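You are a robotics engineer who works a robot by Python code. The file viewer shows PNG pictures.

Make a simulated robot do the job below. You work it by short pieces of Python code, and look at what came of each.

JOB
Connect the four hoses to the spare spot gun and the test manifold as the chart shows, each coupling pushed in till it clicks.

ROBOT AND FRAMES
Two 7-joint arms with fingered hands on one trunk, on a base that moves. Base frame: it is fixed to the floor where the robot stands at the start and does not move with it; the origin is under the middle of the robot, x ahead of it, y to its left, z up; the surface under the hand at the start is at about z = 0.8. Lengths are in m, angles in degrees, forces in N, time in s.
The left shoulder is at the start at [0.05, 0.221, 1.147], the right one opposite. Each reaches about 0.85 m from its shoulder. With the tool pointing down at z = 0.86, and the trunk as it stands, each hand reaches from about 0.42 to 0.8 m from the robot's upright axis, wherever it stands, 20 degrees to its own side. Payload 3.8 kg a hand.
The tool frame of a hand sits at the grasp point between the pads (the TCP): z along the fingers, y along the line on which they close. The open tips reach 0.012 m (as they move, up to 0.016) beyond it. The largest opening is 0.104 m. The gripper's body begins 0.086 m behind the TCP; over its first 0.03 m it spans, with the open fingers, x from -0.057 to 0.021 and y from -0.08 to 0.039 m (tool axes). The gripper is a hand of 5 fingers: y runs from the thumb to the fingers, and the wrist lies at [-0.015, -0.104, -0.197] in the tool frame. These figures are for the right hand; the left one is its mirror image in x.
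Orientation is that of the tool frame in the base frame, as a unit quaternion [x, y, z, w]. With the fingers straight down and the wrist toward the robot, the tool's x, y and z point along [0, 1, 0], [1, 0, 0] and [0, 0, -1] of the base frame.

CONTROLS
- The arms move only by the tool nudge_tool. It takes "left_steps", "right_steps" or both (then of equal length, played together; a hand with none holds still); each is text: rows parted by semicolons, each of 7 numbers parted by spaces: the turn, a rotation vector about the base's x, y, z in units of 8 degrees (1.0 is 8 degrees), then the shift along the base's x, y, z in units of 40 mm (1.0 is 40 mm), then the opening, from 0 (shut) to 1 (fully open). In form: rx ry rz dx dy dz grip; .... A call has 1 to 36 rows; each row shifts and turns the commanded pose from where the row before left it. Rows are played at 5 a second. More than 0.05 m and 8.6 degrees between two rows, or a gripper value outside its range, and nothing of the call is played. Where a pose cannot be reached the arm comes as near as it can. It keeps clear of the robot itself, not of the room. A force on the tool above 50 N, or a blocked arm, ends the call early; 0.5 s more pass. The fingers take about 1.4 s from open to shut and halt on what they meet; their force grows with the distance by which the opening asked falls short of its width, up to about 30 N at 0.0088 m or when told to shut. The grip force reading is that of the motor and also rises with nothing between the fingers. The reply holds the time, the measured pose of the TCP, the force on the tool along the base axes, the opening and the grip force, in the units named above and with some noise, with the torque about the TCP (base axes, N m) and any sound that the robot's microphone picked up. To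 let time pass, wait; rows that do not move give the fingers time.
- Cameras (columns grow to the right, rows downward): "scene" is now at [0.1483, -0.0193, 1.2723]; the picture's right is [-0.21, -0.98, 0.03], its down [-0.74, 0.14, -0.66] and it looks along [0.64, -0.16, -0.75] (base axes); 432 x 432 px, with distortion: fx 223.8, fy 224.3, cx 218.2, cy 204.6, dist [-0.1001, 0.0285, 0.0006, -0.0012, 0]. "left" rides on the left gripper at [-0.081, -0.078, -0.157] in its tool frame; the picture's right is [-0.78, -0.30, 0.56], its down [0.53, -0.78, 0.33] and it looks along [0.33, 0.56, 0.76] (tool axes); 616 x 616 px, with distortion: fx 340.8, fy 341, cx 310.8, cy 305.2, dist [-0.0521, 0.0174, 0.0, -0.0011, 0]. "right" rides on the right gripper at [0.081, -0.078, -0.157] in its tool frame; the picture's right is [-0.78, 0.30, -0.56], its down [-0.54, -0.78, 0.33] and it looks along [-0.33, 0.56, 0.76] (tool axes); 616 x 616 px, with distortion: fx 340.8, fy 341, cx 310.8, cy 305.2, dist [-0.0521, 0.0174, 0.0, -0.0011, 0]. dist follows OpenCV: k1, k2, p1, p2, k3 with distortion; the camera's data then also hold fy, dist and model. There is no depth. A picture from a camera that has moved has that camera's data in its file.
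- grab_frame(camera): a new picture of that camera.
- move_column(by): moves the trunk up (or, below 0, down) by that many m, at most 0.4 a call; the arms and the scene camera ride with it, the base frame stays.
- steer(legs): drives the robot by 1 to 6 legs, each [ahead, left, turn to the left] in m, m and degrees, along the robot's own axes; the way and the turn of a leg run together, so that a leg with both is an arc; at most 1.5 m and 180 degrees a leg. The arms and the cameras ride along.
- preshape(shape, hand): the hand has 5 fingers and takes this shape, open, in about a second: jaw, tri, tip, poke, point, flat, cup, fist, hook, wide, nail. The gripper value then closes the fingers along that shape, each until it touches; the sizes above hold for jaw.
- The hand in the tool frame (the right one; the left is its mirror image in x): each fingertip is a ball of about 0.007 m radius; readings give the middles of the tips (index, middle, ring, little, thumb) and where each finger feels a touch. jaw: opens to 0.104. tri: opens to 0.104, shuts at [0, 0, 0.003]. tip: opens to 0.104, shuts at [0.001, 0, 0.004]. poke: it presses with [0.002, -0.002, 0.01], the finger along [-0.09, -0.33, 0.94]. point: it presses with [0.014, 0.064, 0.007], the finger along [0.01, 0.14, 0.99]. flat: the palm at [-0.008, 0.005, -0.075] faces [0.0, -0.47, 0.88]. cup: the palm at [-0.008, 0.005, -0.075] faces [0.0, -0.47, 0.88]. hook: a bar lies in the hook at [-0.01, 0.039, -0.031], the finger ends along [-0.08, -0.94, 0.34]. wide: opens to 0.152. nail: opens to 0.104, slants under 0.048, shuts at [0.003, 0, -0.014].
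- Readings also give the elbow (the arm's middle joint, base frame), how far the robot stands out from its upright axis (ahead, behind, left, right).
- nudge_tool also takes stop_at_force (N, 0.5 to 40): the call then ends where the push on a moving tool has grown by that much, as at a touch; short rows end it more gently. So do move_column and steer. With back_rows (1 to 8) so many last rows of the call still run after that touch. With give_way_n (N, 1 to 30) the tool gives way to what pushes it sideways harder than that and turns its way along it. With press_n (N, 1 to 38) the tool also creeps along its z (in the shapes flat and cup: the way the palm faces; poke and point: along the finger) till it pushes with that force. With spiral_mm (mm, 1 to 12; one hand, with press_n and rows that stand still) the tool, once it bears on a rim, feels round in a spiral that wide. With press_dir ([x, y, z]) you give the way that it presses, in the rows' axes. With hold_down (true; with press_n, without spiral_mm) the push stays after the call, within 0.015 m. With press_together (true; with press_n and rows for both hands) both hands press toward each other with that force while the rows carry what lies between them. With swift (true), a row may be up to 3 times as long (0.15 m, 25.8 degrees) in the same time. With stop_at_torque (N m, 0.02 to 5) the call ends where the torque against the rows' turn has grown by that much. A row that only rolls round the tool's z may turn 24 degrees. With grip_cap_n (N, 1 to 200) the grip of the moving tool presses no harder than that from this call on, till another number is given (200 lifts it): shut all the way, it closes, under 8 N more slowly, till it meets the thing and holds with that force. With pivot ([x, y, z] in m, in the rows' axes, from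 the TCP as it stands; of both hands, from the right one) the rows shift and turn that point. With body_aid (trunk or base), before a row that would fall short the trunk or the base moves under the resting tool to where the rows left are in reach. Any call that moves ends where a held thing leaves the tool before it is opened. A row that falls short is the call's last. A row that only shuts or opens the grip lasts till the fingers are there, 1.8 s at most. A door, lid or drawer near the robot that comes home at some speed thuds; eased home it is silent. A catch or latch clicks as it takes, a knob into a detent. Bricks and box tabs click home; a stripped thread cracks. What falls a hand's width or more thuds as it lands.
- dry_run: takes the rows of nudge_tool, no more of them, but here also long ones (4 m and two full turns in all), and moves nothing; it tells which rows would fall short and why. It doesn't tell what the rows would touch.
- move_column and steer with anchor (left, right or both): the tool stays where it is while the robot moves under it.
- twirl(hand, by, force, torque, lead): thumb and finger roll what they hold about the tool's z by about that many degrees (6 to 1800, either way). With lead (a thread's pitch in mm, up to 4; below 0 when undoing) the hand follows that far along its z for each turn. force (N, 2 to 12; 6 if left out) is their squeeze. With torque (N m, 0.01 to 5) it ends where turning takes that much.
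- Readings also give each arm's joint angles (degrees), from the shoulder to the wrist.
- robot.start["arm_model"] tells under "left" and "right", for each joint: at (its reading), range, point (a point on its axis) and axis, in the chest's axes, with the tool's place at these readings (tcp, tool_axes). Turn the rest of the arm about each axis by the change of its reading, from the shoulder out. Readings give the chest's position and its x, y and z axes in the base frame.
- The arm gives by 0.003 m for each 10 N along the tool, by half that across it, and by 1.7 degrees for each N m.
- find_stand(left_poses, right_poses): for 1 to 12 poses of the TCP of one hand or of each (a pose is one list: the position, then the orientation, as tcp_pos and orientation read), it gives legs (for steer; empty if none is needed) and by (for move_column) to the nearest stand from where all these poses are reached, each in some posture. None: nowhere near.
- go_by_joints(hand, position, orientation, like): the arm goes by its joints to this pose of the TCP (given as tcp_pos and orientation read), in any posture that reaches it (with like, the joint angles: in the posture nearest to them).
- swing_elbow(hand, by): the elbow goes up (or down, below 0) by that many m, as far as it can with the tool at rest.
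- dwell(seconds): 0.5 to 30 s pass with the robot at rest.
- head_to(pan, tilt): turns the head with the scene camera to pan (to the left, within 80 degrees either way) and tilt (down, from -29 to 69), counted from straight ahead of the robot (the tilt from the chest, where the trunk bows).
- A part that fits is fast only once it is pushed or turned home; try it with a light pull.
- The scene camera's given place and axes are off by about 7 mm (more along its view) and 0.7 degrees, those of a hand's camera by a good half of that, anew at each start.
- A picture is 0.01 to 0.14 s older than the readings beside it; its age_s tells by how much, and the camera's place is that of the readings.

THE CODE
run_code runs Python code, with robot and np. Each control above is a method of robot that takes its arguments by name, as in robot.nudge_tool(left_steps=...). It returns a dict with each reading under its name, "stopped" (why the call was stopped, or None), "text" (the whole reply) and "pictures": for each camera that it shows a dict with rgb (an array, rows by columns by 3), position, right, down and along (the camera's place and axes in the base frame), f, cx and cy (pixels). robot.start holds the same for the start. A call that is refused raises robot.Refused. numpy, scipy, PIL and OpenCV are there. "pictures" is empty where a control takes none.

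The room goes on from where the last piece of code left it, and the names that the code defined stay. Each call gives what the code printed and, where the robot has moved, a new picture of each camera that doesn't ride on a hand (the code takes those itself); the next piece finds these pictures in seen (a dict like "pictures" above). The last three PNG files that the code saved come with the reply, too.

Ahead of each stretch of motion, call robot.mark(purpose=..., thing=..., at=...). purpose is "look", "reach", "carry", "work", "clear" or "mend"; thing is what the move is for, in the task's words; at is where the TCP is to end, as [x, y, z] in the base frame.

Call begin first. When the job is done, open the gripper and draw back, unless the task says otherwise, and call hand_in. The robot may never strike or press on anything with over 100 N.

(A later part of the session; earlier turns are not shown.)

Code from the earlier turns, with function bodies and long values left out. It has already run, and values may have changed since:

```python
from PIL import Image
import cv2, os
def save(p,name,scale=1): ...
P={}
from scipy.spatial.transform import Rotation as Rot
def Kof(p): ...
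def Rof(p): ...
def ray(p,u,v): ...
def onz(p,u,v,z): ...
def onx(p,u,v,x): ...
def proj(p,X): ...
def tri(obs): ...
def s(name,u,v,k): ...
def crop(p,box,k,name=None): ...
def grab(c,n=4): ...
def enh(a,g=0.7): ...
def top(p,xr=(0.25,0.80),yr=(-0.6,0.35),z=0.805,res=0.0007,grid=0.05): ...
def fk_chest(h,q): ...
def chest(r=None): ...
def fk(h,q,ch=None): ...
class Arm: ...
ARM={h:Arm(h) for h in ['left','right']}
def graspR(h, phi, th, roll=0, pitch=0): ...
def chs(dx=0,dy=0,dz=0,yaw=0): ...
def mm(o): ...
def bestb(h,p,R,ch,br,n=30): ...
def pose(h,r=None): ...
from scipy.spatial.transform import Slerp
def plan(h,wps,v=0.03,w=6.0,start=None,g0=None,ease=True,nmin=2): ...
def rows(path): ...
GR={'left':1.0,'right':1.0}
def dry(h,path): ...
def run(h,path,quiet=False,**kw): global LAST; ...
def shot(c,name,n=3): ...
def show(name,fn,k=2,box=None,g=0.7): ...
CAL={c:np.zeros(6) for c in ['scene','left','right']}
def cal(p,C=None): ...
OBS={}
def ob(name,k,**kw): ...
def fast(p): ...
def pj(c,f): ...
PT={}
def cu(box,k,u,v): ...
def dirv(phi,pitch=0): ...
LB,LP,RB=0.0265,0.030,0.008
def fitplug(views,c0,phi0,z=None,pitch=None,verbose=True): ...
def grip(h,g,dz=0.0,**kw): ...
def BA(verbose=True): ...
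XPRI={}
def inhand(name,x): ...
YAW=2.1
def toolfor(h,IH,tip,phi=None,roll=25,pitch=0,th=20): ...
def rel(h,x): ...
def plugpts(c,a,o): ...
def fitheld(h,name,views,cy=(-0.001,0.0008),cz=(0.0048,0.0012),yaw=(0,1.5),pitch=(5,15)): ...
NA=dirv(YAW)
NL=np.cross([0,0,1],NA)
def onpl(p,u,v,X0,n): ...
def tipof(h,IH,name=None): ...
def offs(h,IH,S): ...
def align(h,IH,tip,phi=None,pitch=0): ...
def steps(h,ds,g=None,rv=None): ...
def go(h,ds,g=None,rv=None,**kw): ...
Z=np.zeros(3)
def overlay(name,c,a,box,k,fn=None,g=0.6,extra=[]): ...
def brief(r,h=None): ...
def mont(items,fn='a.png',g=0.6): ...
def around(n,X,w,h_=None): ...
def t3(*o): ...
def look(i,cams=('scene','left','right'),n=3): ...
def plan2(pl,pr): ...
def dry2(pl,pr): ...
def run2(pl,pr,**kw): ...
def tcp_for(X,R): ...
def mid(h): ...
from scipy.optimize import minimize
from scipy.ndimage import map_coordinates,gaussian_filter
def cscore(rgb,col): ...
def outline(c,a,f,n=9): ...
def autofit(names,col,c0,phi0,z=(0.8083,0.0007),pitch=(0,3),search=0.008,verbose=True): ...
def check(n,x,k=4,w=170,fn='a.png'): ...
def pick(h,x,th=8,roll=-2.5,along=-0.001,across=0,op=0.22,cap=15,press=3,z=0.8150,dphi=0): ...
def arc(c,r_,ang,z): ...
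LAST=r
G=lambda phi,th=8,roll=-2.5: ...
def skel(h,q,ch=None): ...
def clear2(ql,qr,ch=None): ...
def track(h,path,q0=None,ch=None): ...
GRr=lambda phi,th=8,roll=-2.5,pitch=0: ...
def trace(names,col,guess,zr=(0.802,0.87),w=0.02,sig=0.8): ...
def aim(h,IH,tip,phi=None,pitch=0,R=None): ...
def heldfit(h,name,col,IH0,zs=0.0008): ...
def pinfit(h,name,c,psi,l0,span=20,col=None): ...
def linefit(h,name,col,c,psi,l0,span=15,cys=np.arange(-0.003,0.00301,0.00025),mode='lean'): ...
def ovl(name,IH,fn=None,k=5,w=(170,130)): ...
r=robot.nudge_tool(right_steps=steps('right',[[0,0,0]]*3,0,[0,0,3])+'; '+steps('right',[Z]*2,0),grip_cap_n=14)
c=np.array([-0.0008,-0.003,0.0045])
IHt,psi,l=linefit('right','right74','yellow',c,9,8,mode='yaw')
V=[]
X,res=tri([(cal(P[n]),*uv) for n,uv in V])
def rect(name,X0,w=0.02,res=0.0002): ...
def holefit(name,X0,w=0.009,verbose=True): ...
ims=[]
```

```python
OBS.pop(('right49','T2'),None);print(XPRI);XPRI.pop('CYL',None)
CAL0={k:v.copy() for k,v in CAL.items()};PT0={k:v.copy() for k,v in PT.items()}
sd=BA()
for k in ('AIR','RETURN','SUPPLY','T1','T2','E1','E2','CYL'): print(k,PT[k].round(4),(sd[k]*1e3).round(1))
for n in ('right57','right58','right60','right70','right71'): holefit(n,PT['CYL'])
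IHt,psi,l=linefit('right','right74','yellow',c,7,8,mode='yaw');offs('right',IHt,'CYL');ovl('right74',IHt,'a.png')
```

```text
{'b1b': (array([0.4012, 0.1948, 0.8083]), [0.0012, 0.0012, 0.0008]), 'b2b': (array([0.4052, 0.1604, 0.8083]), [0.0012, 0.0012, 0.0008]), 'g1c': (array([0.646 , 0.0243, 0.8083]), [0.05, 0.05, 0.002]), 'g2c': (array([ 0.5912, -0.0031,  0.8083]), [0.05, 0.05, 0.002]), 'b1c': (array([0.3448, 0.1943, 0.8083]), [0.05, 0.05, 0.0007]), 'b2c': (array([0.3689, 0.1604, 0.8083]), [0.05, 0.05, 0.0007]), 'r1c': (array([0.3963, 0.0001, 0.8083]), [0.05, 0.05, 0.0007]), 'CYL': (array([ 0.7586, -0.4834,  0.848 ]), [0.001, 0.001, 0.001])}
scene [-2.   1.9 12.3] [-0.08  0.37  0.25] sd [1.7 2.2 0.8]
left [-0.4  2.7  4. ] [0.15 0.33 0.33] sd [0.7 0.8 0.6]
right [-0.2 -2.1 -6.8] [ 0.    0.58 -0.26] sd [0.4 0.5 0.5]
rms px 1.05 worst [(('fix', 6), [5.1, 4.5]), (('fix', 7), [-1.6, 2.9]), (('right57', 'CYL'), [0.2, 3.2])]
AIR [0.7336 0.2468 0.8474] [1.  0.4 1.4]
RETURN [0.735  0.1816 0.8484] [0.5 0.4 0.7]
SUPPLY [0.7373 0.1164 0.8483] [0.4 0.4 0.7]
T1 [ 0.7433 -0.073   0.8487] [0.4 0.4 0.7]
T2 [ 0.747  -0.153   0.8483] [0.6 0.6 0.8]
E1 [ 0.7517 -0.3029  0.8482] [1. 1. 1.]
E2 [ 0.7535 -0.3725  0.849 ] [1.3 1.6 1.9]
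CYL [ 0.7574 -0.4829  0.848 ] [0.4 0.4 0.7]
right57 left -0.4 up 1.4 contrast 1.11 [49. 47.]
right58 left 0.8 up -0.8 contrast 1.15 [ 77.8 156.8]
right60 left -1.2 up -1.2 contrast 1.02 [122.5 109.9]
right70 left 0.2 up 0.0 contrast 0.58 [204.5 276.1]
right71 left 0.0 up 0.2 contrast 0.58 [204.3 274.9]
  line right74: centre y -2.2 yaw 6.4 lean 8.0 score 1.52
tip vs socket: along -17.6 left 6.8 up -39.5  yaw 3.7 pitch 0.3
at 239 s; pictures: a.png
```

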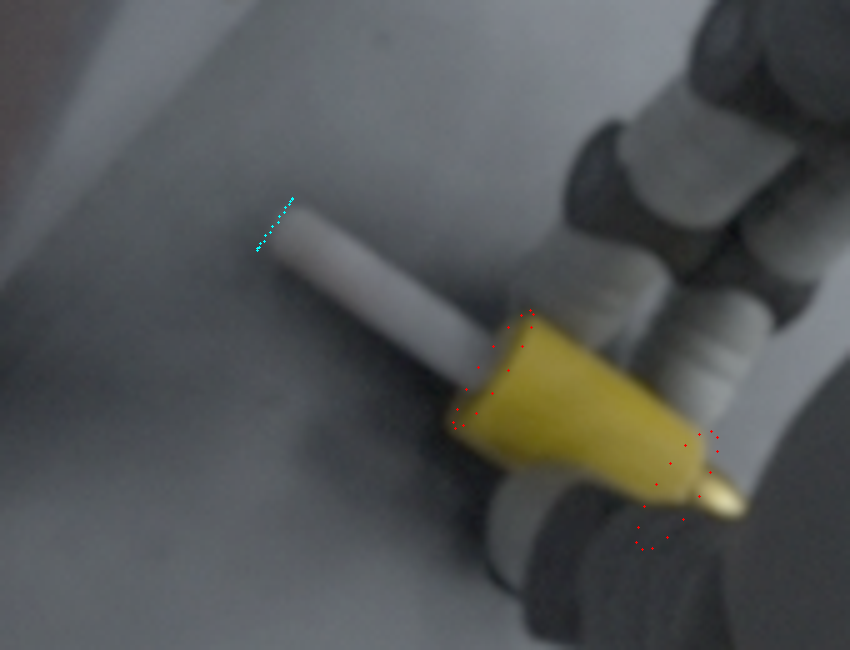

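```python
def axis(h,psi,l):
    ps,lr=np.radians([psi,l]);return np.array([(1 if h=='right' else -1)*np.cos(ps)*np.cos(lr),np.sin(ps),np.cos(ps)*np.sin(lr)])
def refit(h,name,col,IH,psi,l,dp=2.0,share=0.65):
    IHq,_,lq=linefit(h,name,col,IH[0],psi,l,span=16,cys=np.arange(-0.002,0.00201,0.00025));D=l-lq
    pit=dp+share*(D-dp-0.5);psi2=psi+(D-pit)/1.85;print('  -> lean %.1f yaw %.1f'%(l-pit,psi2))
    return (IHq[0],axis(h,psi2,l-pit)),psi2,l-pit
def feed(h,IH,S,depth=0.013,f=3,up=-0.0004,left=0):
    o=np.array([0,0,up])+left*NL
    p,R=aim(h,IH,PT[S]+o-NA*0.005);p0,R0=pose(h);g=GR[h]
    path=[(p0,R0,g),((p0+p)/2,Slerp([0,1],Rot.from_matrix([R0,R]))(0.5).as_matrix(),g),(p,R,g)]+[(p+NA*s_,R,g) for s_ in np.linspace(0,depth+0.005,6)[1:]]
    r=run(h,path,stop_at_force=f);offs(h,IH,S);return r
h='right';tp,tR=pose(h)
IHp=(IHt[0],axis(h,psi+0.3,l-2))
p,R=aim(h,IHp,PT['CYL']-NA*0.011,R=Rot.from_rotvec(NA*np.radians(5)).as_matrix()@tR)
robot.mark(purpose='carry',thing='yellow hose coupling to CYL',at=(p+NA*0.024).tolist())
r=run(h,plan(h,[(tp+[0,0,0.014],tR,0),(p,R,0)],v=0.011,w=5));print(r['right_fingertips'])
shot(h,'right75',1)
IH,psi2,l2=refit(h,'right75','yellow',IHt,psi,l);offs(h,IH,'CYL')
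if abs(l2-l)<13:
    r=feed(h,IH,'CYL');print(r['right_fingertips'])
shot(h,'right76',1);shot('scene','scene76',1)
ovl('right75',IH,'a.png');ovl('right76',IH,'b.png');mont([('scene76',(355,165,410,220),14)],'c.png')
```

```text
t 240.0 stopped: None base [0.0565, 0.0444, 24.9]
right [0.7028, -0.4876, 0.8515] [0.995, 0.075, 0.052, -0.026] F [-0.2, 0.1, -0.4] M [0.03, -0.02, -0.04] open 0.0096 gf 13.8 q [78.9, 92.4, -87.8, 73.0, -120.6, 69.5, -80.1]
  > right_touch: [[0.0088, 0.0059, 0.0046], [-0.0077, 0.004, 0.0038], -, -, [0.0001, -0.011, 0.0028]]
  > right joints allow a turn about the tool's z of: [50.0, -60.0]
  err mm [-1.  -0.4 -0.9] deg [ 0.3  0.1 -0. ]
[[0.0095, 0.01, 0.0039], [-0.0079, 0.0084, 0.0036], [-0.0253, -0.0037, -0.0653], [-0.0365, -0.0067, -0.0693], [-0.0001, -0.0152, 0.0033]]
  line right75: centre y -3.0 yaw 6.4 lean 9.0 score 1.04
  -> lean 8.3 yaw 6.0
tip vs socket: along -12.2 left 1.0 up -2.7  yaw 0.7 pitch -2.3
t 242.3 stopped: stopped in row 7 (right hand): the force on the tool changed by as much as was asked; the commanded pose now lies on the row's line, as far along as the tool got base [0.0566, 0.0444, 24.9]
right [0.7239, -0.4887, 0.8534] [0.995, 0.071, 0.072, -0.024] F [-1.0, 1.5, 0.2] M [-0.02, -0.03, 0.02] open 0.0087 gf 14.5 q [78.7, 89.4, -87.1, 68.6, -121.1, 67.6, -79.7]
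  > right_touch: [[0.0087, 0.0051, 0.0053], [-0.0082, 0.0038, 0.0047], -, -, [0.0004, -0.0104, 0.0037]]
  > right joints allow a turn about the tool's z of: [40.0, -60.0]
  > stopped in row 7 (right hand): the force on the tool changed by as much as was asked; the commanded pose now lies on the row's line, as far along as the tool got
  EXTRA {'stopped in row 7 (right hand)': "the force on the tool changed by as much as was asked; the commanded pose now lies on the row's line, as far along as the tool got"}
  err mm [-3.8 -1.6  1.4] deg [-0.1  0.1  0.2]
tip vs socket: along 9.1 left -1.3 up 0.9  yaw 0.2 pitch -0.1
[[0.0079, 0.0096, 0.0039], [-0.0079, 0.0084, 0.0036], [-0.0253, -0.0037, -0.0653], [-0.0365, -0.0067, -0.0693], [-0.0001, -0.0152, 0.0033]]
at 242 s; pictures: scene, a.png, b.png, c.png
```

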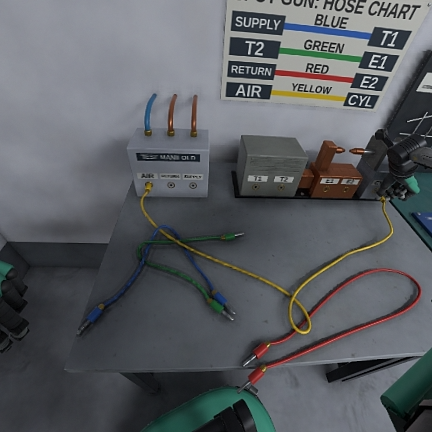

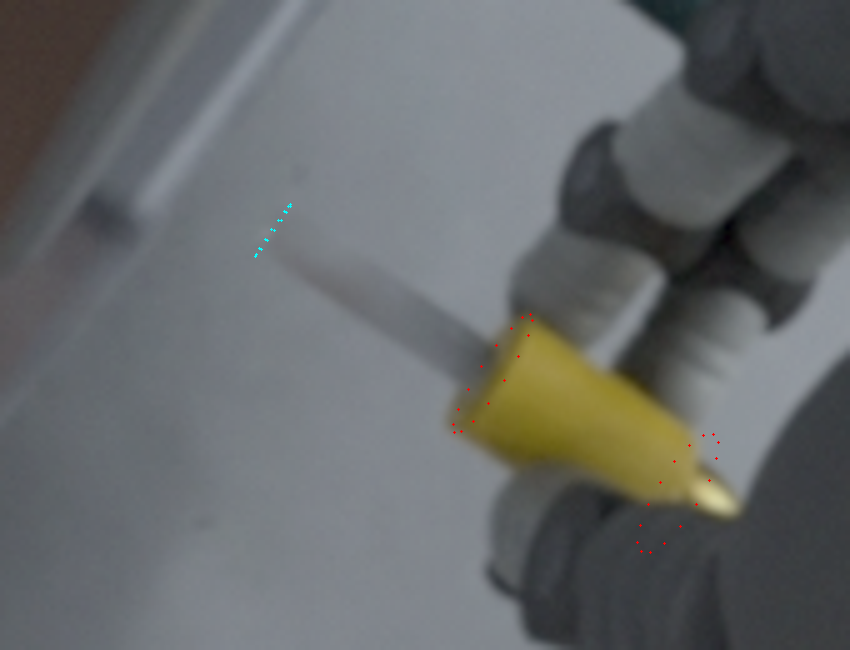

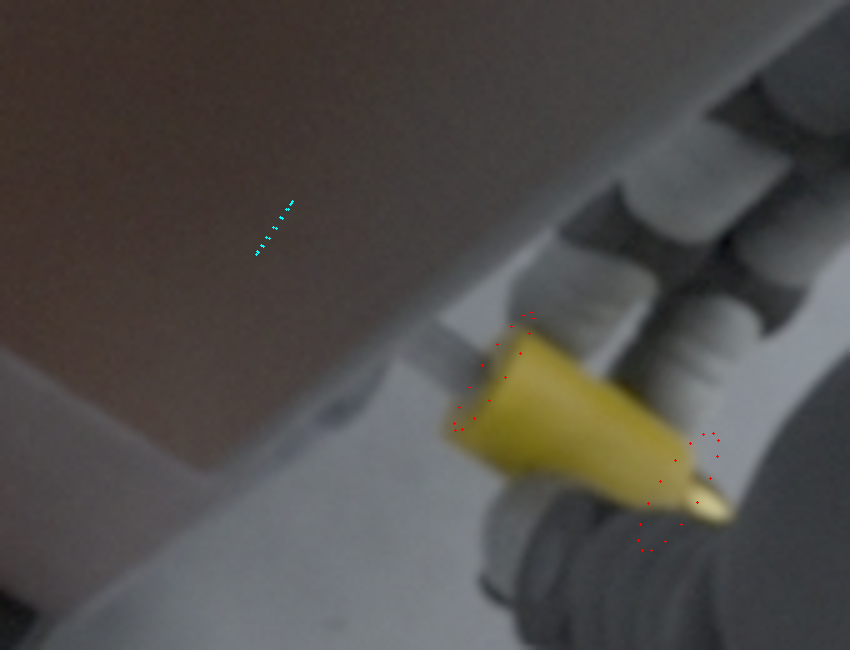

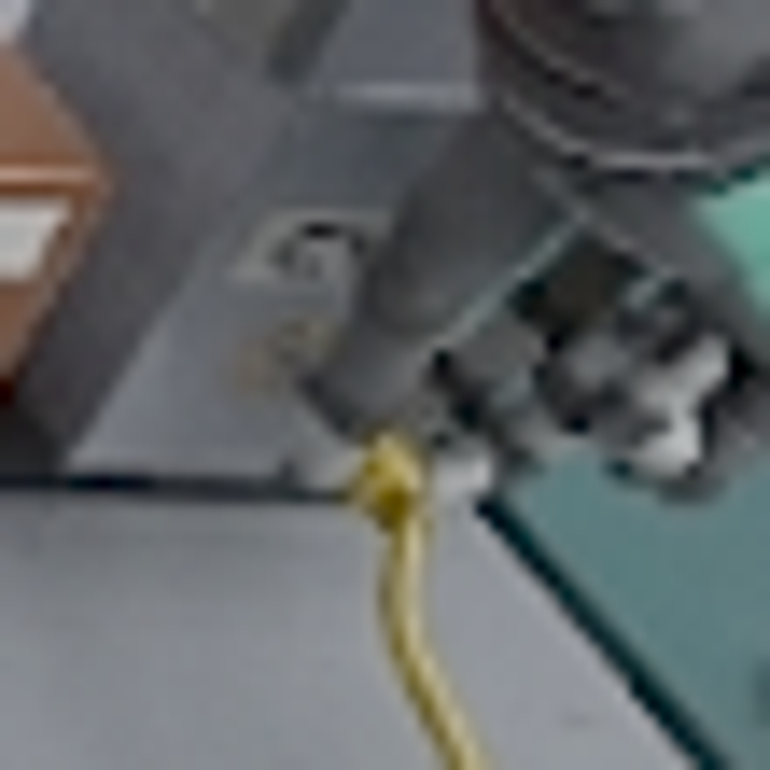

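```python
h='right'
robot.mark(purpose='work',thing='yellow hose coupling into CYL',at=(pose(h)[0]+NA*0.004).tolist())
r=robot.nudge_tool(right_steps=steps(h,[NA*0.003]*3,0)+'; '+steps(h,[Z],0.33),stop_at_force=5.5,back_rows=1);GR[h]=0.33;brief(r,h);offs(h,IH,'CYL')
dep=0.010;cone=PT['CYL']+NA*(dep-LP-LB-0.0085)
R=GRr(YAW,48,15);p=tcp_for(cone-NA*0.003+[0,0,0.001],R)
robot.mark(purpose='reach',thing='yellow hose coupling, brass shoulder',at=p.tolist())
path=plan(h,[(p,R,0.36)],v=0.012,w=6)
d=robot.dry_run(right_steps=rows(path));print(len(path),d['text'][:300])
if 'every row is in reach' in d['text']:
    r=run(h,path)
    r=robot.preshape(shape='tip',hand=h);GR[h]=1;brief(r,h)
look(77,('right','scene'),1);show('right77','a.png',1.6)
```

```text
t 245.2 stopped: None base [0.0565, 0.0444, 24.9]
right [0.7255, -0.4882, 0.852] [0.995, 0.072, 0.071, -0.025] F [-0.4, 0.5, 0.0] M [0.0, 0.02, -0.02] open 0.0353 gf 0.2 q [78.6, 88.8, -86.8, 67.8, -121.1, 67.8, -80.0]
  > left_mean force: [0.23, 0.01, 0.03]
  > right_mean force: [-1.0, 0.29, 0.36]
  > right joints allow a turn about the tool's z of: [40.0, -60.0]
  > a touch in row 3; it went on from row 4
tip vs socket: along 10.7 left -0.8 up -0.5  yaw 0.3 pitch -0.2
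10 every row is in reach
right fingertips at the last pose, as now bent (base frame): [[0.707, -0.509, 0.85], [0.695, -0.507, 0.836], [0.639, -0.485, 0.872], [0.626, -0.483, 0.868], [0.699, -0.46, 0.857]]
t 247.4 stopped: None base [0.0565, 0.0444, 24.9]
right [0.6982, -0.4847, 0.8521] [0.907, -0.037, 0.4, -0.129] F [0.0, 0.0, 0.4] M [-0.01, 0.0, 0.02] open 0.0373 gf 0.1 q [76.4, 109.4, -100.8, 93.2, -143.4, 33.9, -18.9]
  > right joints allow a turn about the tool's z of: [120.0, -10.0]
  err mm [1.4 1.  0.9] deg [0.3 0.1 0.1]
t 248.3 stopped: None base [0.0565, 0.0444, 24.9]
right [0.6981, -0.4851, 0.8519] [0.907, -0.039, 0.4, -0.128] F [-0.4, 0.6, 0.3] M [-0.02, -0.02, -0.03] open 0.0967 gf 0.1 q [76.4, 109.3, -100.7, 93.1, -143.2, 33.9, -19.1]
at 249 s; pictures: scene, a.png
```

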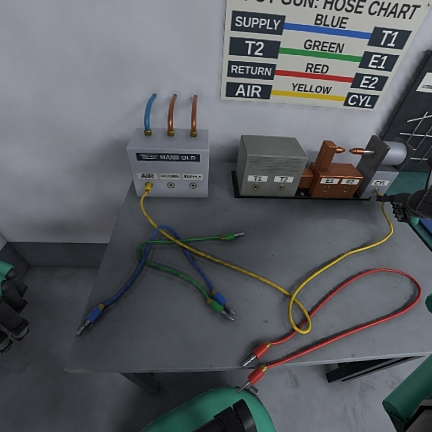

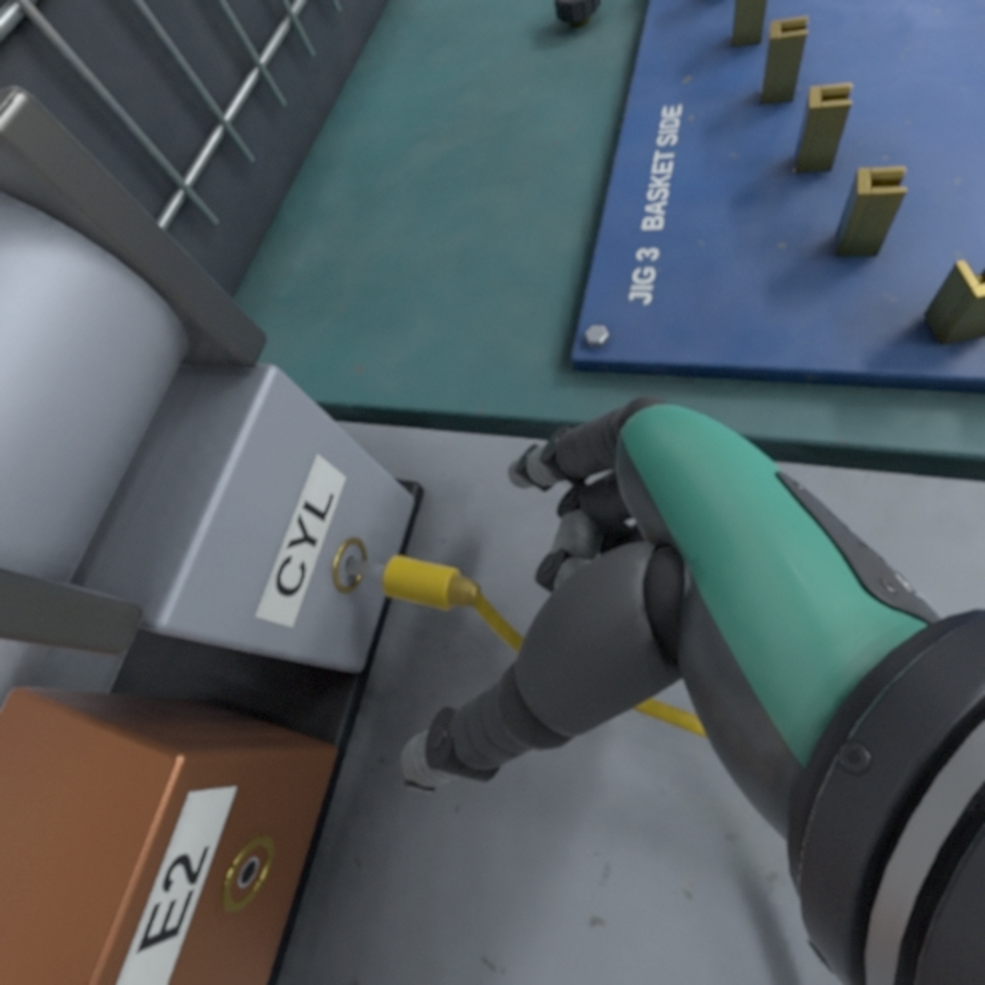

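```python
def borefit(name,col,S,dep=0.011):
    """coupling whose pin passes through the socket's mouth: depth, yaw, pitch"""
    p=cal(P[name]);f=fast(p);Sx=cscore(p['rgb'],col);c0=PT[S]-NA*(LP+LB/2-dep);u,v=proj(p,c0)[0].astype(int)
    Sx=gaussian_filter(np.clip(Sx/np.percentile(Sx[v-25:v+25,u-25:u+25],95),0,0.7)/0.7,0.5)
    def geo(x): a=dirv(YAW+x[1],x[2]);return PT[S]-a*(LP+LB/2-x[0]*1e-3),a
    def cost(x,w):
        uv,d,nb=outline(*geo(x),f);sm=lambda q:map_coordinates(Sx,[q[:,1],q[:,0]],order=1,mode='nearest')
        return -(sm(uv[:nb]+w*d[:nb])-sm(uv[:nb]-w*d[:nb])).sum()*(26/nb)+0.1*((x[1]/3)**2+((x[2]-1.5)/2)**2)
    x=min((np.array([i,j,1.5]) for i in range(4,32,2) for j in (-6,-3,0,3,6)),key=lambda x:cost(x,4))
    for w in (3,1.5): x=minimize(cost,x,args=(w,),method='Nelder-Mead',options=dict(initial_simplex=np.vstack([x,x+np.diag([1,1.5,1.5])]),xatol=0.05,fatol=0.01,maxfev=200)).x
    print('bore %s: depth %.1f mm yaw %.1f pitch %.1f score %.1f'%(S,*x,-cost(x,1.5)));return (*geo(x),x[0]*1e-3)
holefit('right77',PT['E2']);
cb,ab,dep=borefit('right77','yellow','CYL')
overlay('right77',cb,ab,around('right77',cb,150,110),6,'a.png')
print(cb-ab*(LB/2+0.008),mid('right'),LAST['right_fingertips'])
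```

```text
right77 left -2.0 up 1.8 contrast 0.33 [155.  545.1]
bore CYL: depth 12.3 mm yaw 0.2 pitch 2.2 score 17.2
[ 0.7052 -0.485   0.8459] [ 0.7    -0.4836  0.8505] [[0.0001, 0.0573, 0.0035], [-0.0097, -0.004, -0.0454], [-0.0251, -0.0067, -0.0552], [-0.0364, -0.0091, -0.0618], [0.0, -0.0594, 0.0018]]
at 249 s; pictures: a.png
```

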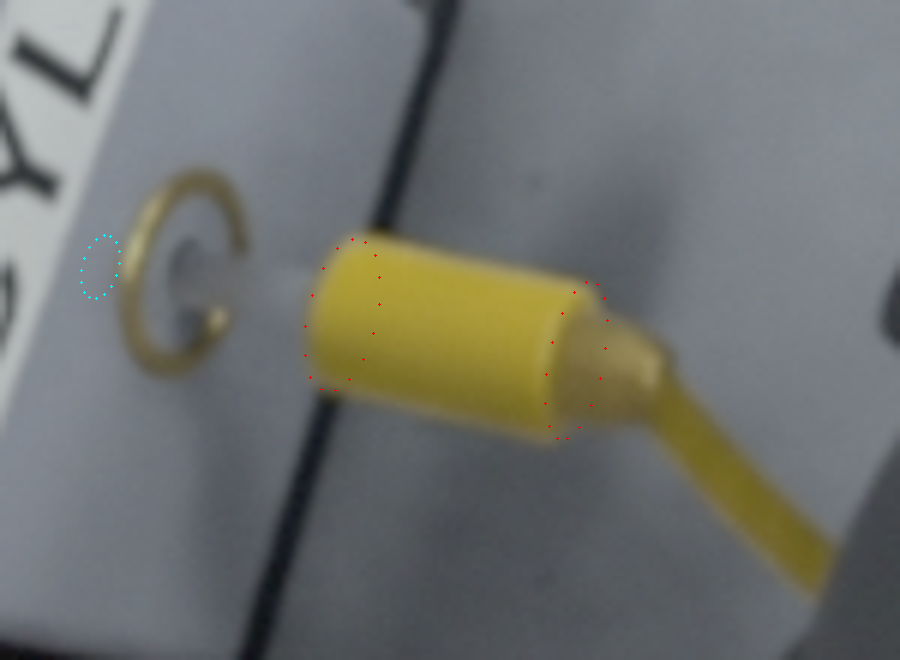

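```python
def pinchcone(h,cb,ab,R=None,back=0.0082):
    R=pose(h)[1] if R is None else R;X=cb-ab*(LB/2+back)+[0,0,0.0003];p=X-R@np.array([0.0005 if h=='right' else -0.0005,0,0.0035])
    r=run(h,plan(h,[(p,R,0.2)],v=0.005,nmin=5),quiet=True);e=p-pose(h)[0];print('err',(e*1e3).round(1))
    r=robot.nudge_tool(**{h+'_steps':steps(h,[e*0.8],0.17)+'; '+steps(h,[Z,Z],0)},grip_cap_n=20);GR[h]=0;brief(r,h)
    m=mid(h)-X;print('mid vs cone along %.1f left %.1f up %.1f'%(m@NA*1e3,m@NL*1e3,m[2]*1e3),r[h+'_fingertips'][0],r[h+'_fingertips'][4]);return r
robot.mark(purpose='reach',thing='yellow hose coupling, brass shoulder',at=[0.703,-0.485,0.849])
r=pinchcone('right',cb,ab);shot('right','right78',1);mont([('right78',(190,290,370,430),5)],'a.png',g=0.5)
```

```text
err [ 1.3 -0.5  2. ]
t 253.6 stopped: None base [0.0565, 0.0444, 24.9]
right [0.7027, -0.4858, 0.8482] [0.907, -0.039, 0.4, -0.128] F [-1.0, -0.4, 0.7] M [-0.01, 0.0, -0.05] open 0.0019 gf 19.0 q [76.2, 108.2, -100.7, 91.8, -142.9, 33.7, -19.2]
  > left_mean force: [-0.17, -0.12, -0.38]
  > right_mean force: [-1.33, -0.07, -0.27]
  > right_touch: [[0.0021, 0.0047, 0.005], -, -, -, [0.0001, -0.0068, 0.0039]]
  > right joints allow a turn about the tool's z of: [110.0, -10.0]
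mid vs cone along 0.9 left 1.8 up 0.9 [0.0021, 0.0076, 0.0043] [-0.0002, -0.012, 0.0028]
at 254 s; pictures: scene, a.png
```

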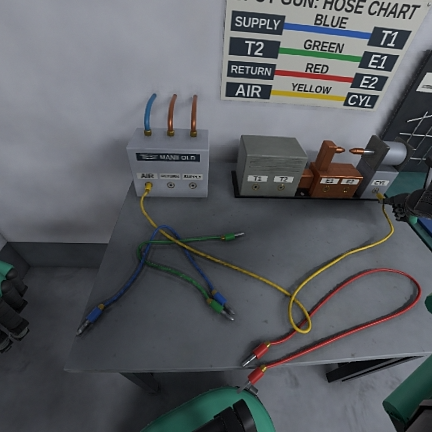

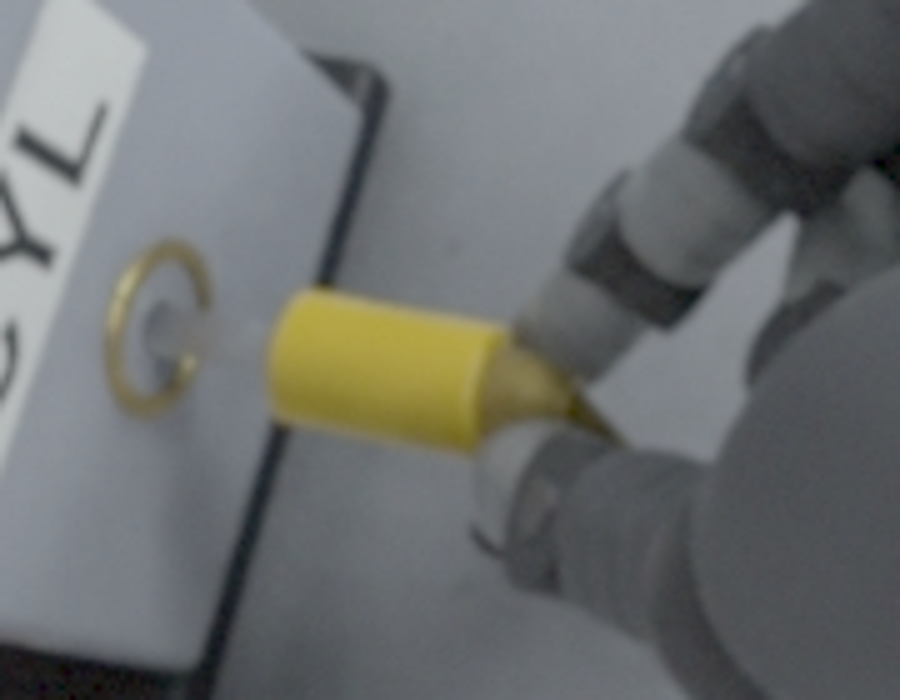

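```python
def push(h,n=14,f=30):
    p0=pose(h)[0];r=robot.nudge_tool(**{h+'_steps':steps(h,[Z]*n,0)},grip_cap_n=28,press_n=f,press_dir=NA.tolist());brief(r,h)
    print('advanced %.1f mm'%((pose(h)[0]-p0)@NA*1e3),'heard',r.get('heard'));return r
robot.mark(purpose='work',thing='yellow hose coupling into CYL',at=(pose('right')[0]+NA*0.018).tolist())
r=push('right',16);shot('right','right79',1);mont([('right79',(190,290,370,430),5)],'a.png',g=0.5)
cb,ab,dep=borefit('right79','yellow','CYL',0.028)
```

```text
t 256.9 stopped: None base [0.0565, 0.0444, 24.9]
right [0.7159, -0.4874, 0.8509] [0.907, -0.045, 0.399, -0.124] F [-30.1, 1.7, 1.8] M [0.03, 0.14, -0.21] open 0.0013 gf 28.3 q [75.7, 104.8, -99.3, 87.6, -139.9, 34.5, -21.5]
  > left_mean force: [0.0, -0.05, -0.02]
  > right_mean force: [-22.19, 2.42, 1.59]
  > right_touch: [[0.0025, 0.0039, 0.0042], -, -, -, [-0.0056, -0.0081, 0.0023]]
  > right joints allow a turn about the tool's z of: [100.0, -10.0]
advanced 13.1 mm heard None
bore CYL: depth 20.5 mm yaw 4.3 pitch 1.9 score 15.7
at 257 s; pictures: scene, a.png
```

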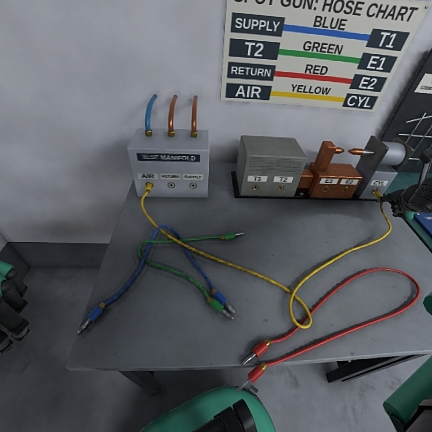

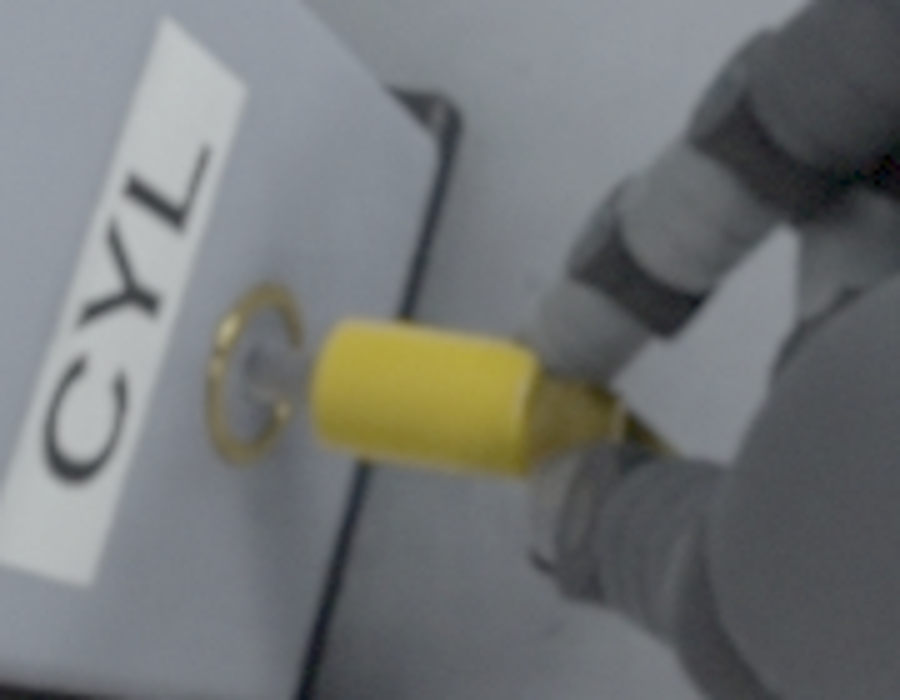

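```python
h='right';p0=pose(h)[0]
r=robot.nudge_tool(right_steps=steps(h,[NL*0.001-[0,0,0.0005]]*2+[Z]*7,0),grip_cap_n=30,press_n=34,press_dir=NA.tolist());brief(r,h);print((pose(h)[0]-p0)@NA*1e3)
shot('right','right80',1);mont([('right80',(190,290,370,430),5)],'a.png',g=0.5)
cb,ab,dep=borefit('right80','yellow','CYL',0.028)
```

```text
t 259.2 stopped: None base [0.0565, 0.0444, 24.9]
right [0.7264, -0.4878, 0.8505] [0.907, -0.046, 0.401, -0.122] F [-21.8, -0.7, 1.5] M [0.02, 0.05, -0.21] open 0.0006 gf 29.9 q [75.7, 103.2, -98.9, 85.8, -139.6, 34.7, -21.6]
  > left_mean force: [0.14, 0.01, -0.07]
  > right_mean force: [-27.35, -0.86, 2.6]
  > right_touch: [[0.0032, 0.0035, 0.0037], -, -, -, [-0.0046, -0.0073, 0.001]]
  > right joints allow a turn about the tool's z of: [90.0, -10.0]
  > heard: snap
  EXTRA {'heard': 'snap'}
10.478290651193332
bore CYL: depth 34.9 mm yaw 2.4 pitch 1.9 score 15.5
at 259 s; pictures: scene, a.png
```

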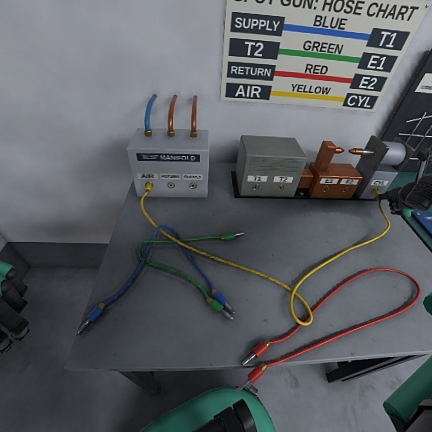

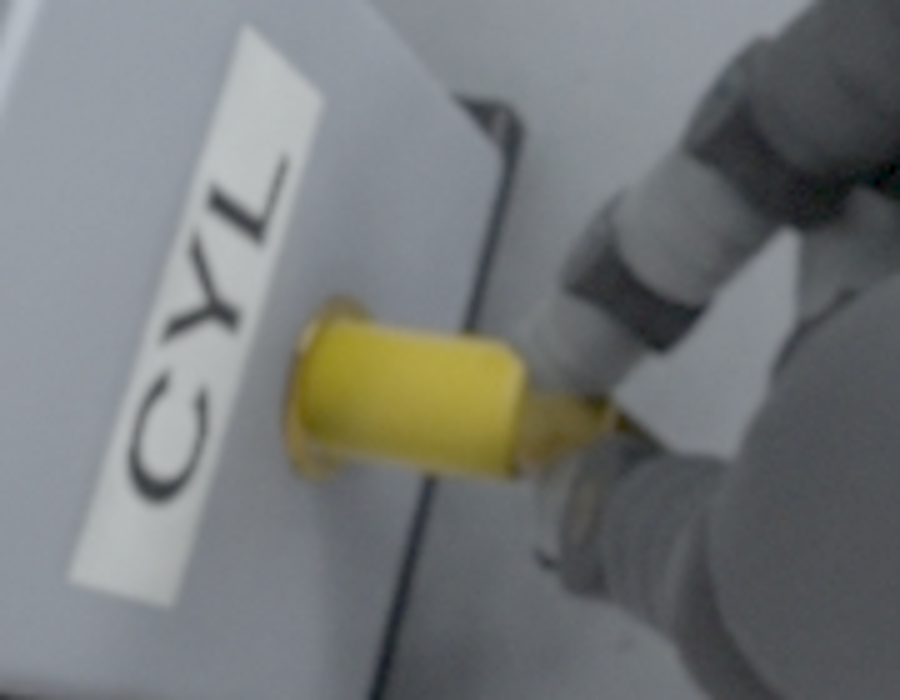

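```python
def tug(h,name,col,S,f=None):
    f=-np.array(LAST[h+'_contact_force'])@NA if f is None else f
    d=0.00058*f+0.005;r=robot.nudge_tool(**{h+'_steps':steps(h,[-NA*d*0.55,-NA*d*0.3,-NA*d*0.15,Z,Z],0)});brief(r,h)
    print('pull %.1f N'%(np.array(r.get(h+'_mean force',r[h+'_contact_force']))@NA));shot(h,name,1)
    r=robot.nudge_tool(**{h+'_steps':steps(h,[NA*0.002],0.36)});GR[h]=0.36;brief(r,h);borefit(name,col,S,0.03)
robot.mark(purpose='work',thing='yellow hose coupling in CYL, light pull',at=(pose('right')[0]-NA*0.005).tolist())
tug('right','right81','yellow','CYL');mont([('right81',(190,290,370,430),5)],'a.png',g=0.5)
look(82,('scene','left'),3)
top(cal(P['scene82']),(0.22,0.80),(-0.58,0.35),0.804,0.0009).save('b.png');show('left82','c.png',1.6)
```

```text
t 260.3 stopped: None base [0.0567, 0.0444, 24.9]
right [0.7252, -0.4863, 0.8494] [0.905, -0.042, 0.405, -0.124] F [8.6, -5.0, 1.3] M [0.0, 0.01, -0.27] open 0.0002 gf 29.7 q [75.4, 104.7, -99.1, 87.9, -142.2, 34.2, -19.1]
  > left_mean force: [0.11, 0.51, -0.51]
  > right_mean force: [7.85, -5.94, 1.63]
  > right_touch: [[0.0035, 0.0035, 0.0048], -, -, -, [-0.0038, -0.0063, 0.0025]]
  > right joints allow a turn about the tool's z of: [100.0, -10.0]
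pull 7.6 N
t 261.0 stopped: None base [0.0563, 0.0446, 24.9]
right [0.7238, -0.4836, 0.8482] [0.905, -0.038, 0.404, -0.125] F [0.0, -0.9, 0.1] M [-0.01, -0.01, -0.03] open 0.0231 gf 0.1 q [75.3, 104.6, -99.2, 88.2, -142.2, 34.0, -19.2]
  > right joints allow a turn about the tool's z of: [100.0, -10.0]
bore CYL: depth 33.1 mm yaw 3.4 pitch 2.0 score 15.1
at 261 s; pictures: scene, a.png, b.png, c.png
```

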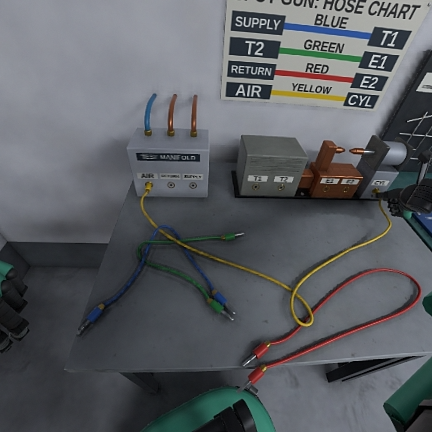

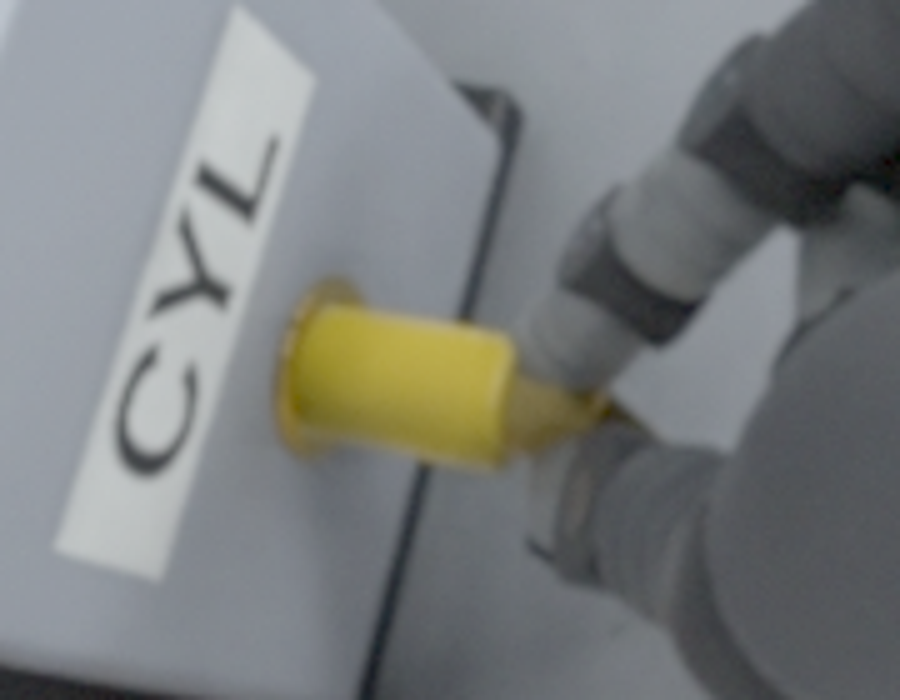

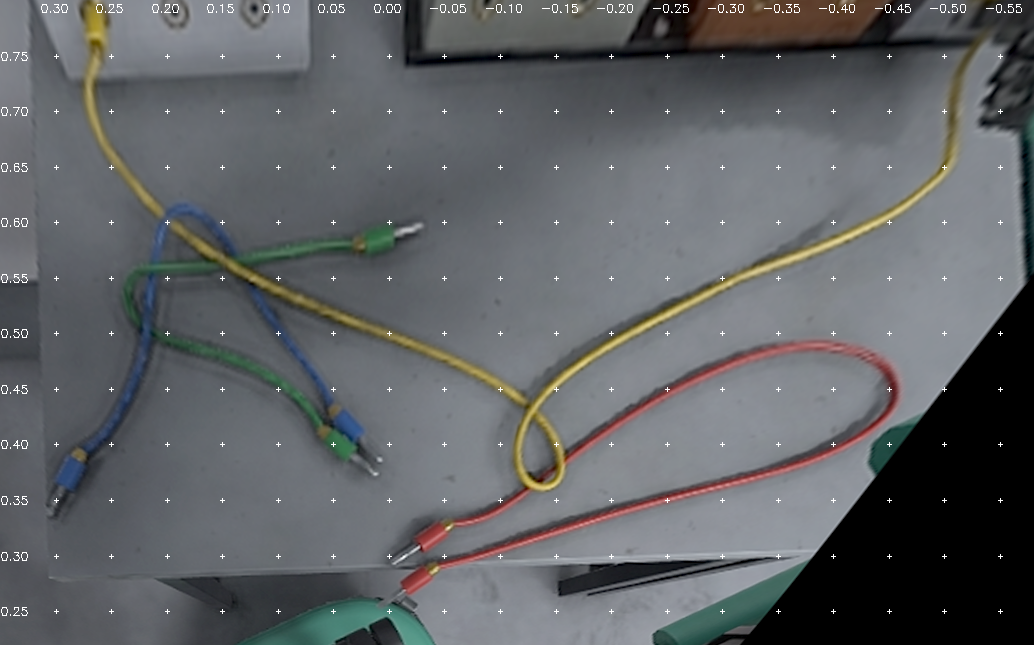

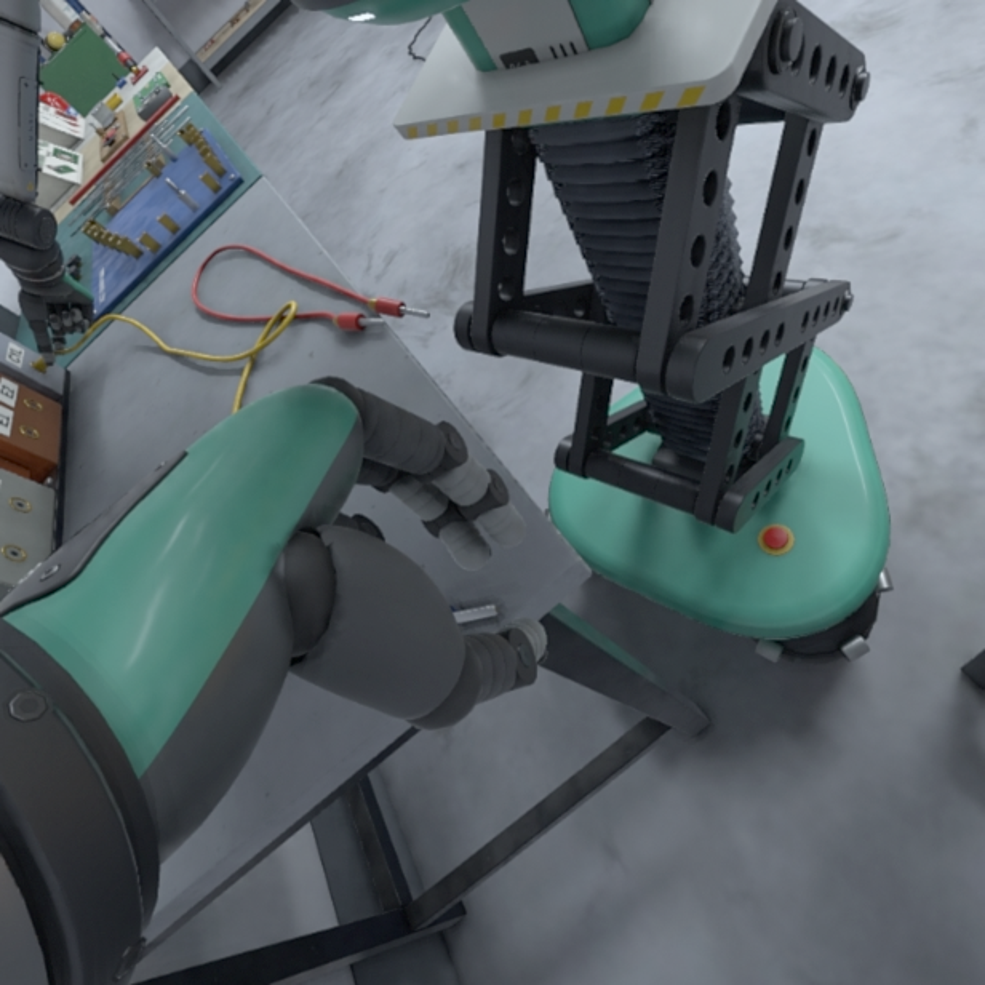

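```python
def spot(S,back=0.062): return np.array([*(PT[S]-NA*back)[:2],0.814])
def poses_ins(h,S):
    return [(spot(S),graspR(h,YAW,8,-2.5)),(PT[S]-NA*0.033+[0,0,0.004],graspR(h,YAW,8,5))]
def pose_push(h,S): return [(PT[S]-NA*0.045+[0,0,0.002],graspR(h,YAW,48,15))]
Lp={'g1':[((0.585,0.015,0.814),G(-78))],'g2':[((0.40,0.045,0.814),G(-127))],'b1':[((0.47,0.04,0.814),G(-112))]}
for S in ('SUPPLY','T1','T2','E1','RETURN'): Lp[S]=poses_ins('left',S);Lp['p'+S]=pose_push('left',S)
def marg(h,ps,ch,n=16): return min(bestb(h,p,R,ch,-1 if h=='left' else 1,n)[0] for p,R in ps)
print(list(Lp),'| right push SUPPLY T1 T2 E1')
for st in [(0.0565,0.0444,0,24.9),(0.06,0,0,0),(0.06,-0.15,0,0),(0.06,-0.3,0,0),(0.06,-0.1,0,-15),(0.06,-0.2,0,-15),(0.06,0,0,-25),(0.06,-0.2,0,15),(0.06,-0.35,0,15)]:
    ch=chs(*st);print(st,[marg('left',v,ch) for v in Lp.values()],[marg('right',pose_push('right',S),ch) for S in ('SUPPLY','T1','T2','E1')])
```

```text
['g1', 'g2', 'b1', 'SUPPLY', 'pSUPPLY', 'T1', 'pT1', 'T2', 'pT2', 'E1', 'pE1', 'RETURN', 'pRETURN'] | right push SUPPLY T1 T2 E1
(0.0565, 0.0444, 0, 24.9) [12, 27, 37, -1, -1, -1, -1, -1, -1, -1, -1, -1, 12] [17, 19, 15, 13]
(0.06, 0, 0, 0) [39, 6, 15, 11, 14, -1, 5, -1, -1, -1, -1, 9, 22] [3, 21, 16, 13]
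(0.06, -0.15, 0, 0) [29, 6, 13, 13, 29, 3, 20, -1, 14, -1, -1, 25, 35] [-1, 13, 26, 25]
(0.06, -0.3, 0, 0) [33, 21, 25, 27, 41, 8, 28, 13, 24, -1, 15, 31, 40] [-1, -1, -1, 26]
(0.06, -0.1, 0, -15) [19, -1, 2, 12, 27, 4, 17, 7, 13, -1, -1, 14, 32] [-1, -1, 11, 9]
(0.06, -0.2, 0, -15) [18, 3, 7, 20, 33, 6, 19, 6, 19, -1, 11, 22, 36] [-1, -1, -1, 23]
(0.06, 0, 0, -25) [18, -1, -1, 8, 22, 7, 7, -1, 16, -1, -1, 11, 20] [-1, 5, 16, 30]
(0.06, -0.2, 0, 15) [42, 19, 26, 19, 35, -1, 20, -1, 9, -1, -1, 17, 40] [-1, 24, 26, 21]
(0.06, -0.35, 0, 15) [50, 37, 41, -1, 48, -1, 33, -1, 17, -1, 8, -1, 53] [-1, -1, 5, 19]
at 261 s; pictures: none, as the robot has not moved
```

```python
Lq={k:Lp[k] for k in ('g1','g2','b1','SUPPLY','T1','T2','RETURN','pT2')}
Lq['red']=[((0.32,-0.08,0.814),G(-60,0))];Lq['red2']=[((0.62,0.16,0.82),G(-175,0))];Lq['red3']=[((0.55,-0.3,0.82),G(-170,0))];Lq['ho']=[((0.64,-0.26,0.814),G(-35))]
Rq={'ho':[((0.64,-0.26,0.814),GRr(-35))],'E1':poses_ins('right','E1'),'E2':poses_ins('right','E2'),'pE1':pose_push('right','E1'),'pE2':pose_push('right','E2')}
print(list(Lq),list(Rq))
for st in [(0.06,-0.3,-0.1,0),(0.06,-0.3,0.08,0),(0.0,-0.3,0,0),(0.0,-0.3,-0.1,0),(0.06,-0.3,-0.2,0),(0.06,-0.24,-0.1,0),(0.06,-0.3,-0.1,8),(0.06,-0.38,-0.1,8),(0.03,-0.24,-0.1,-8)]:
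    ch=chs(*st);print(st,[marg('left',v,ch) for v in Lq.values()],[marg('right',v,ch) for v in Rq.values()])
print(bestb('left',*Lp['T1'][0],chs(0.06,-0.3,0,0),-1),bestb('left',*Lp['T2'][0],chs(0.06,-0.3,0,0),-1),ARM['left'].rg.tolist())
```

```text
['g1', 'g2', 'b1', 'SUPPLY', 'T1', 'T2', 'RETURN', 'pT2', 'red', 'red2', 'red3', 'ho'] ['ho', 'E1', 'E2', 'pE1', 'pE2']
(0.06, -0.3, -0.1, 0) [27, 15, 19, 7, 13, 6, 22, 10, -1, 9, 45, 27] [-1, -1, 15, 15, 26]
(0.06, -0.3, 0.08, 0) [41, 30, 34, 31, 19, 22, 35, 24, -1, -1, 54, 21] [-1, -1, -1, 22, 23]
(0.0, -0.3, 0, 0) [46, 31, 36, -1, -1, -1, -1, 14, -1, -1, 51, 28] [-1, -1, -1, 20, 28]
(0.0, -0.3, -0.1, 0) [41, 25, 30, 10, -1, -1, -1, 20, -1, -1, 53, 17] [-1, -1, -1, 24, 33]
(0.06, -0.3, -0.2, 0) [27, 14, 19, 9, 7, 7, 13, 7, -1, -1, 46, 7] [-1, -1, 10, 16, 18]
(0.06, -0.24, -0.1, 0) [24, 7, 12, 12, 4, 7, 16, 8, -1, 27, 50, 23] [-1, 16, 21, 31, 13]
(0.06, -0.3, -0.1, 8) [34, 19, 24, 19, 9, 12, 22, 14, -1, -1, 49, 12] [-1, 11, 12, 20, 22]
(0.06, -0.38, -0.1, 8) [41, 32, 35, 24, 9, 14, -1, 20, -1, -1, 50, 18] [-1, -1, 11, 21, 24]
(0.03, -0.24, -0.1, -8) [24, 8, 13, 17, 8, 10, 22, 14, -1, 21, 49, 7] [-1, -1, -1, 26, 31]
(11, [78, 21, -81, 62, 39, -104, 133]) (18, [90, 7, -106, 50, 63, -97, 141]) [[-66.0, 170.0], [-23.0, 147.0], [-147.0, 147.0], [2.0, 144.0], [-164.0, 164.0], [-115.0, 115.0], [-172.0, 172.0]]
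at 261 s; pictures: none, as the robot has not moved
```

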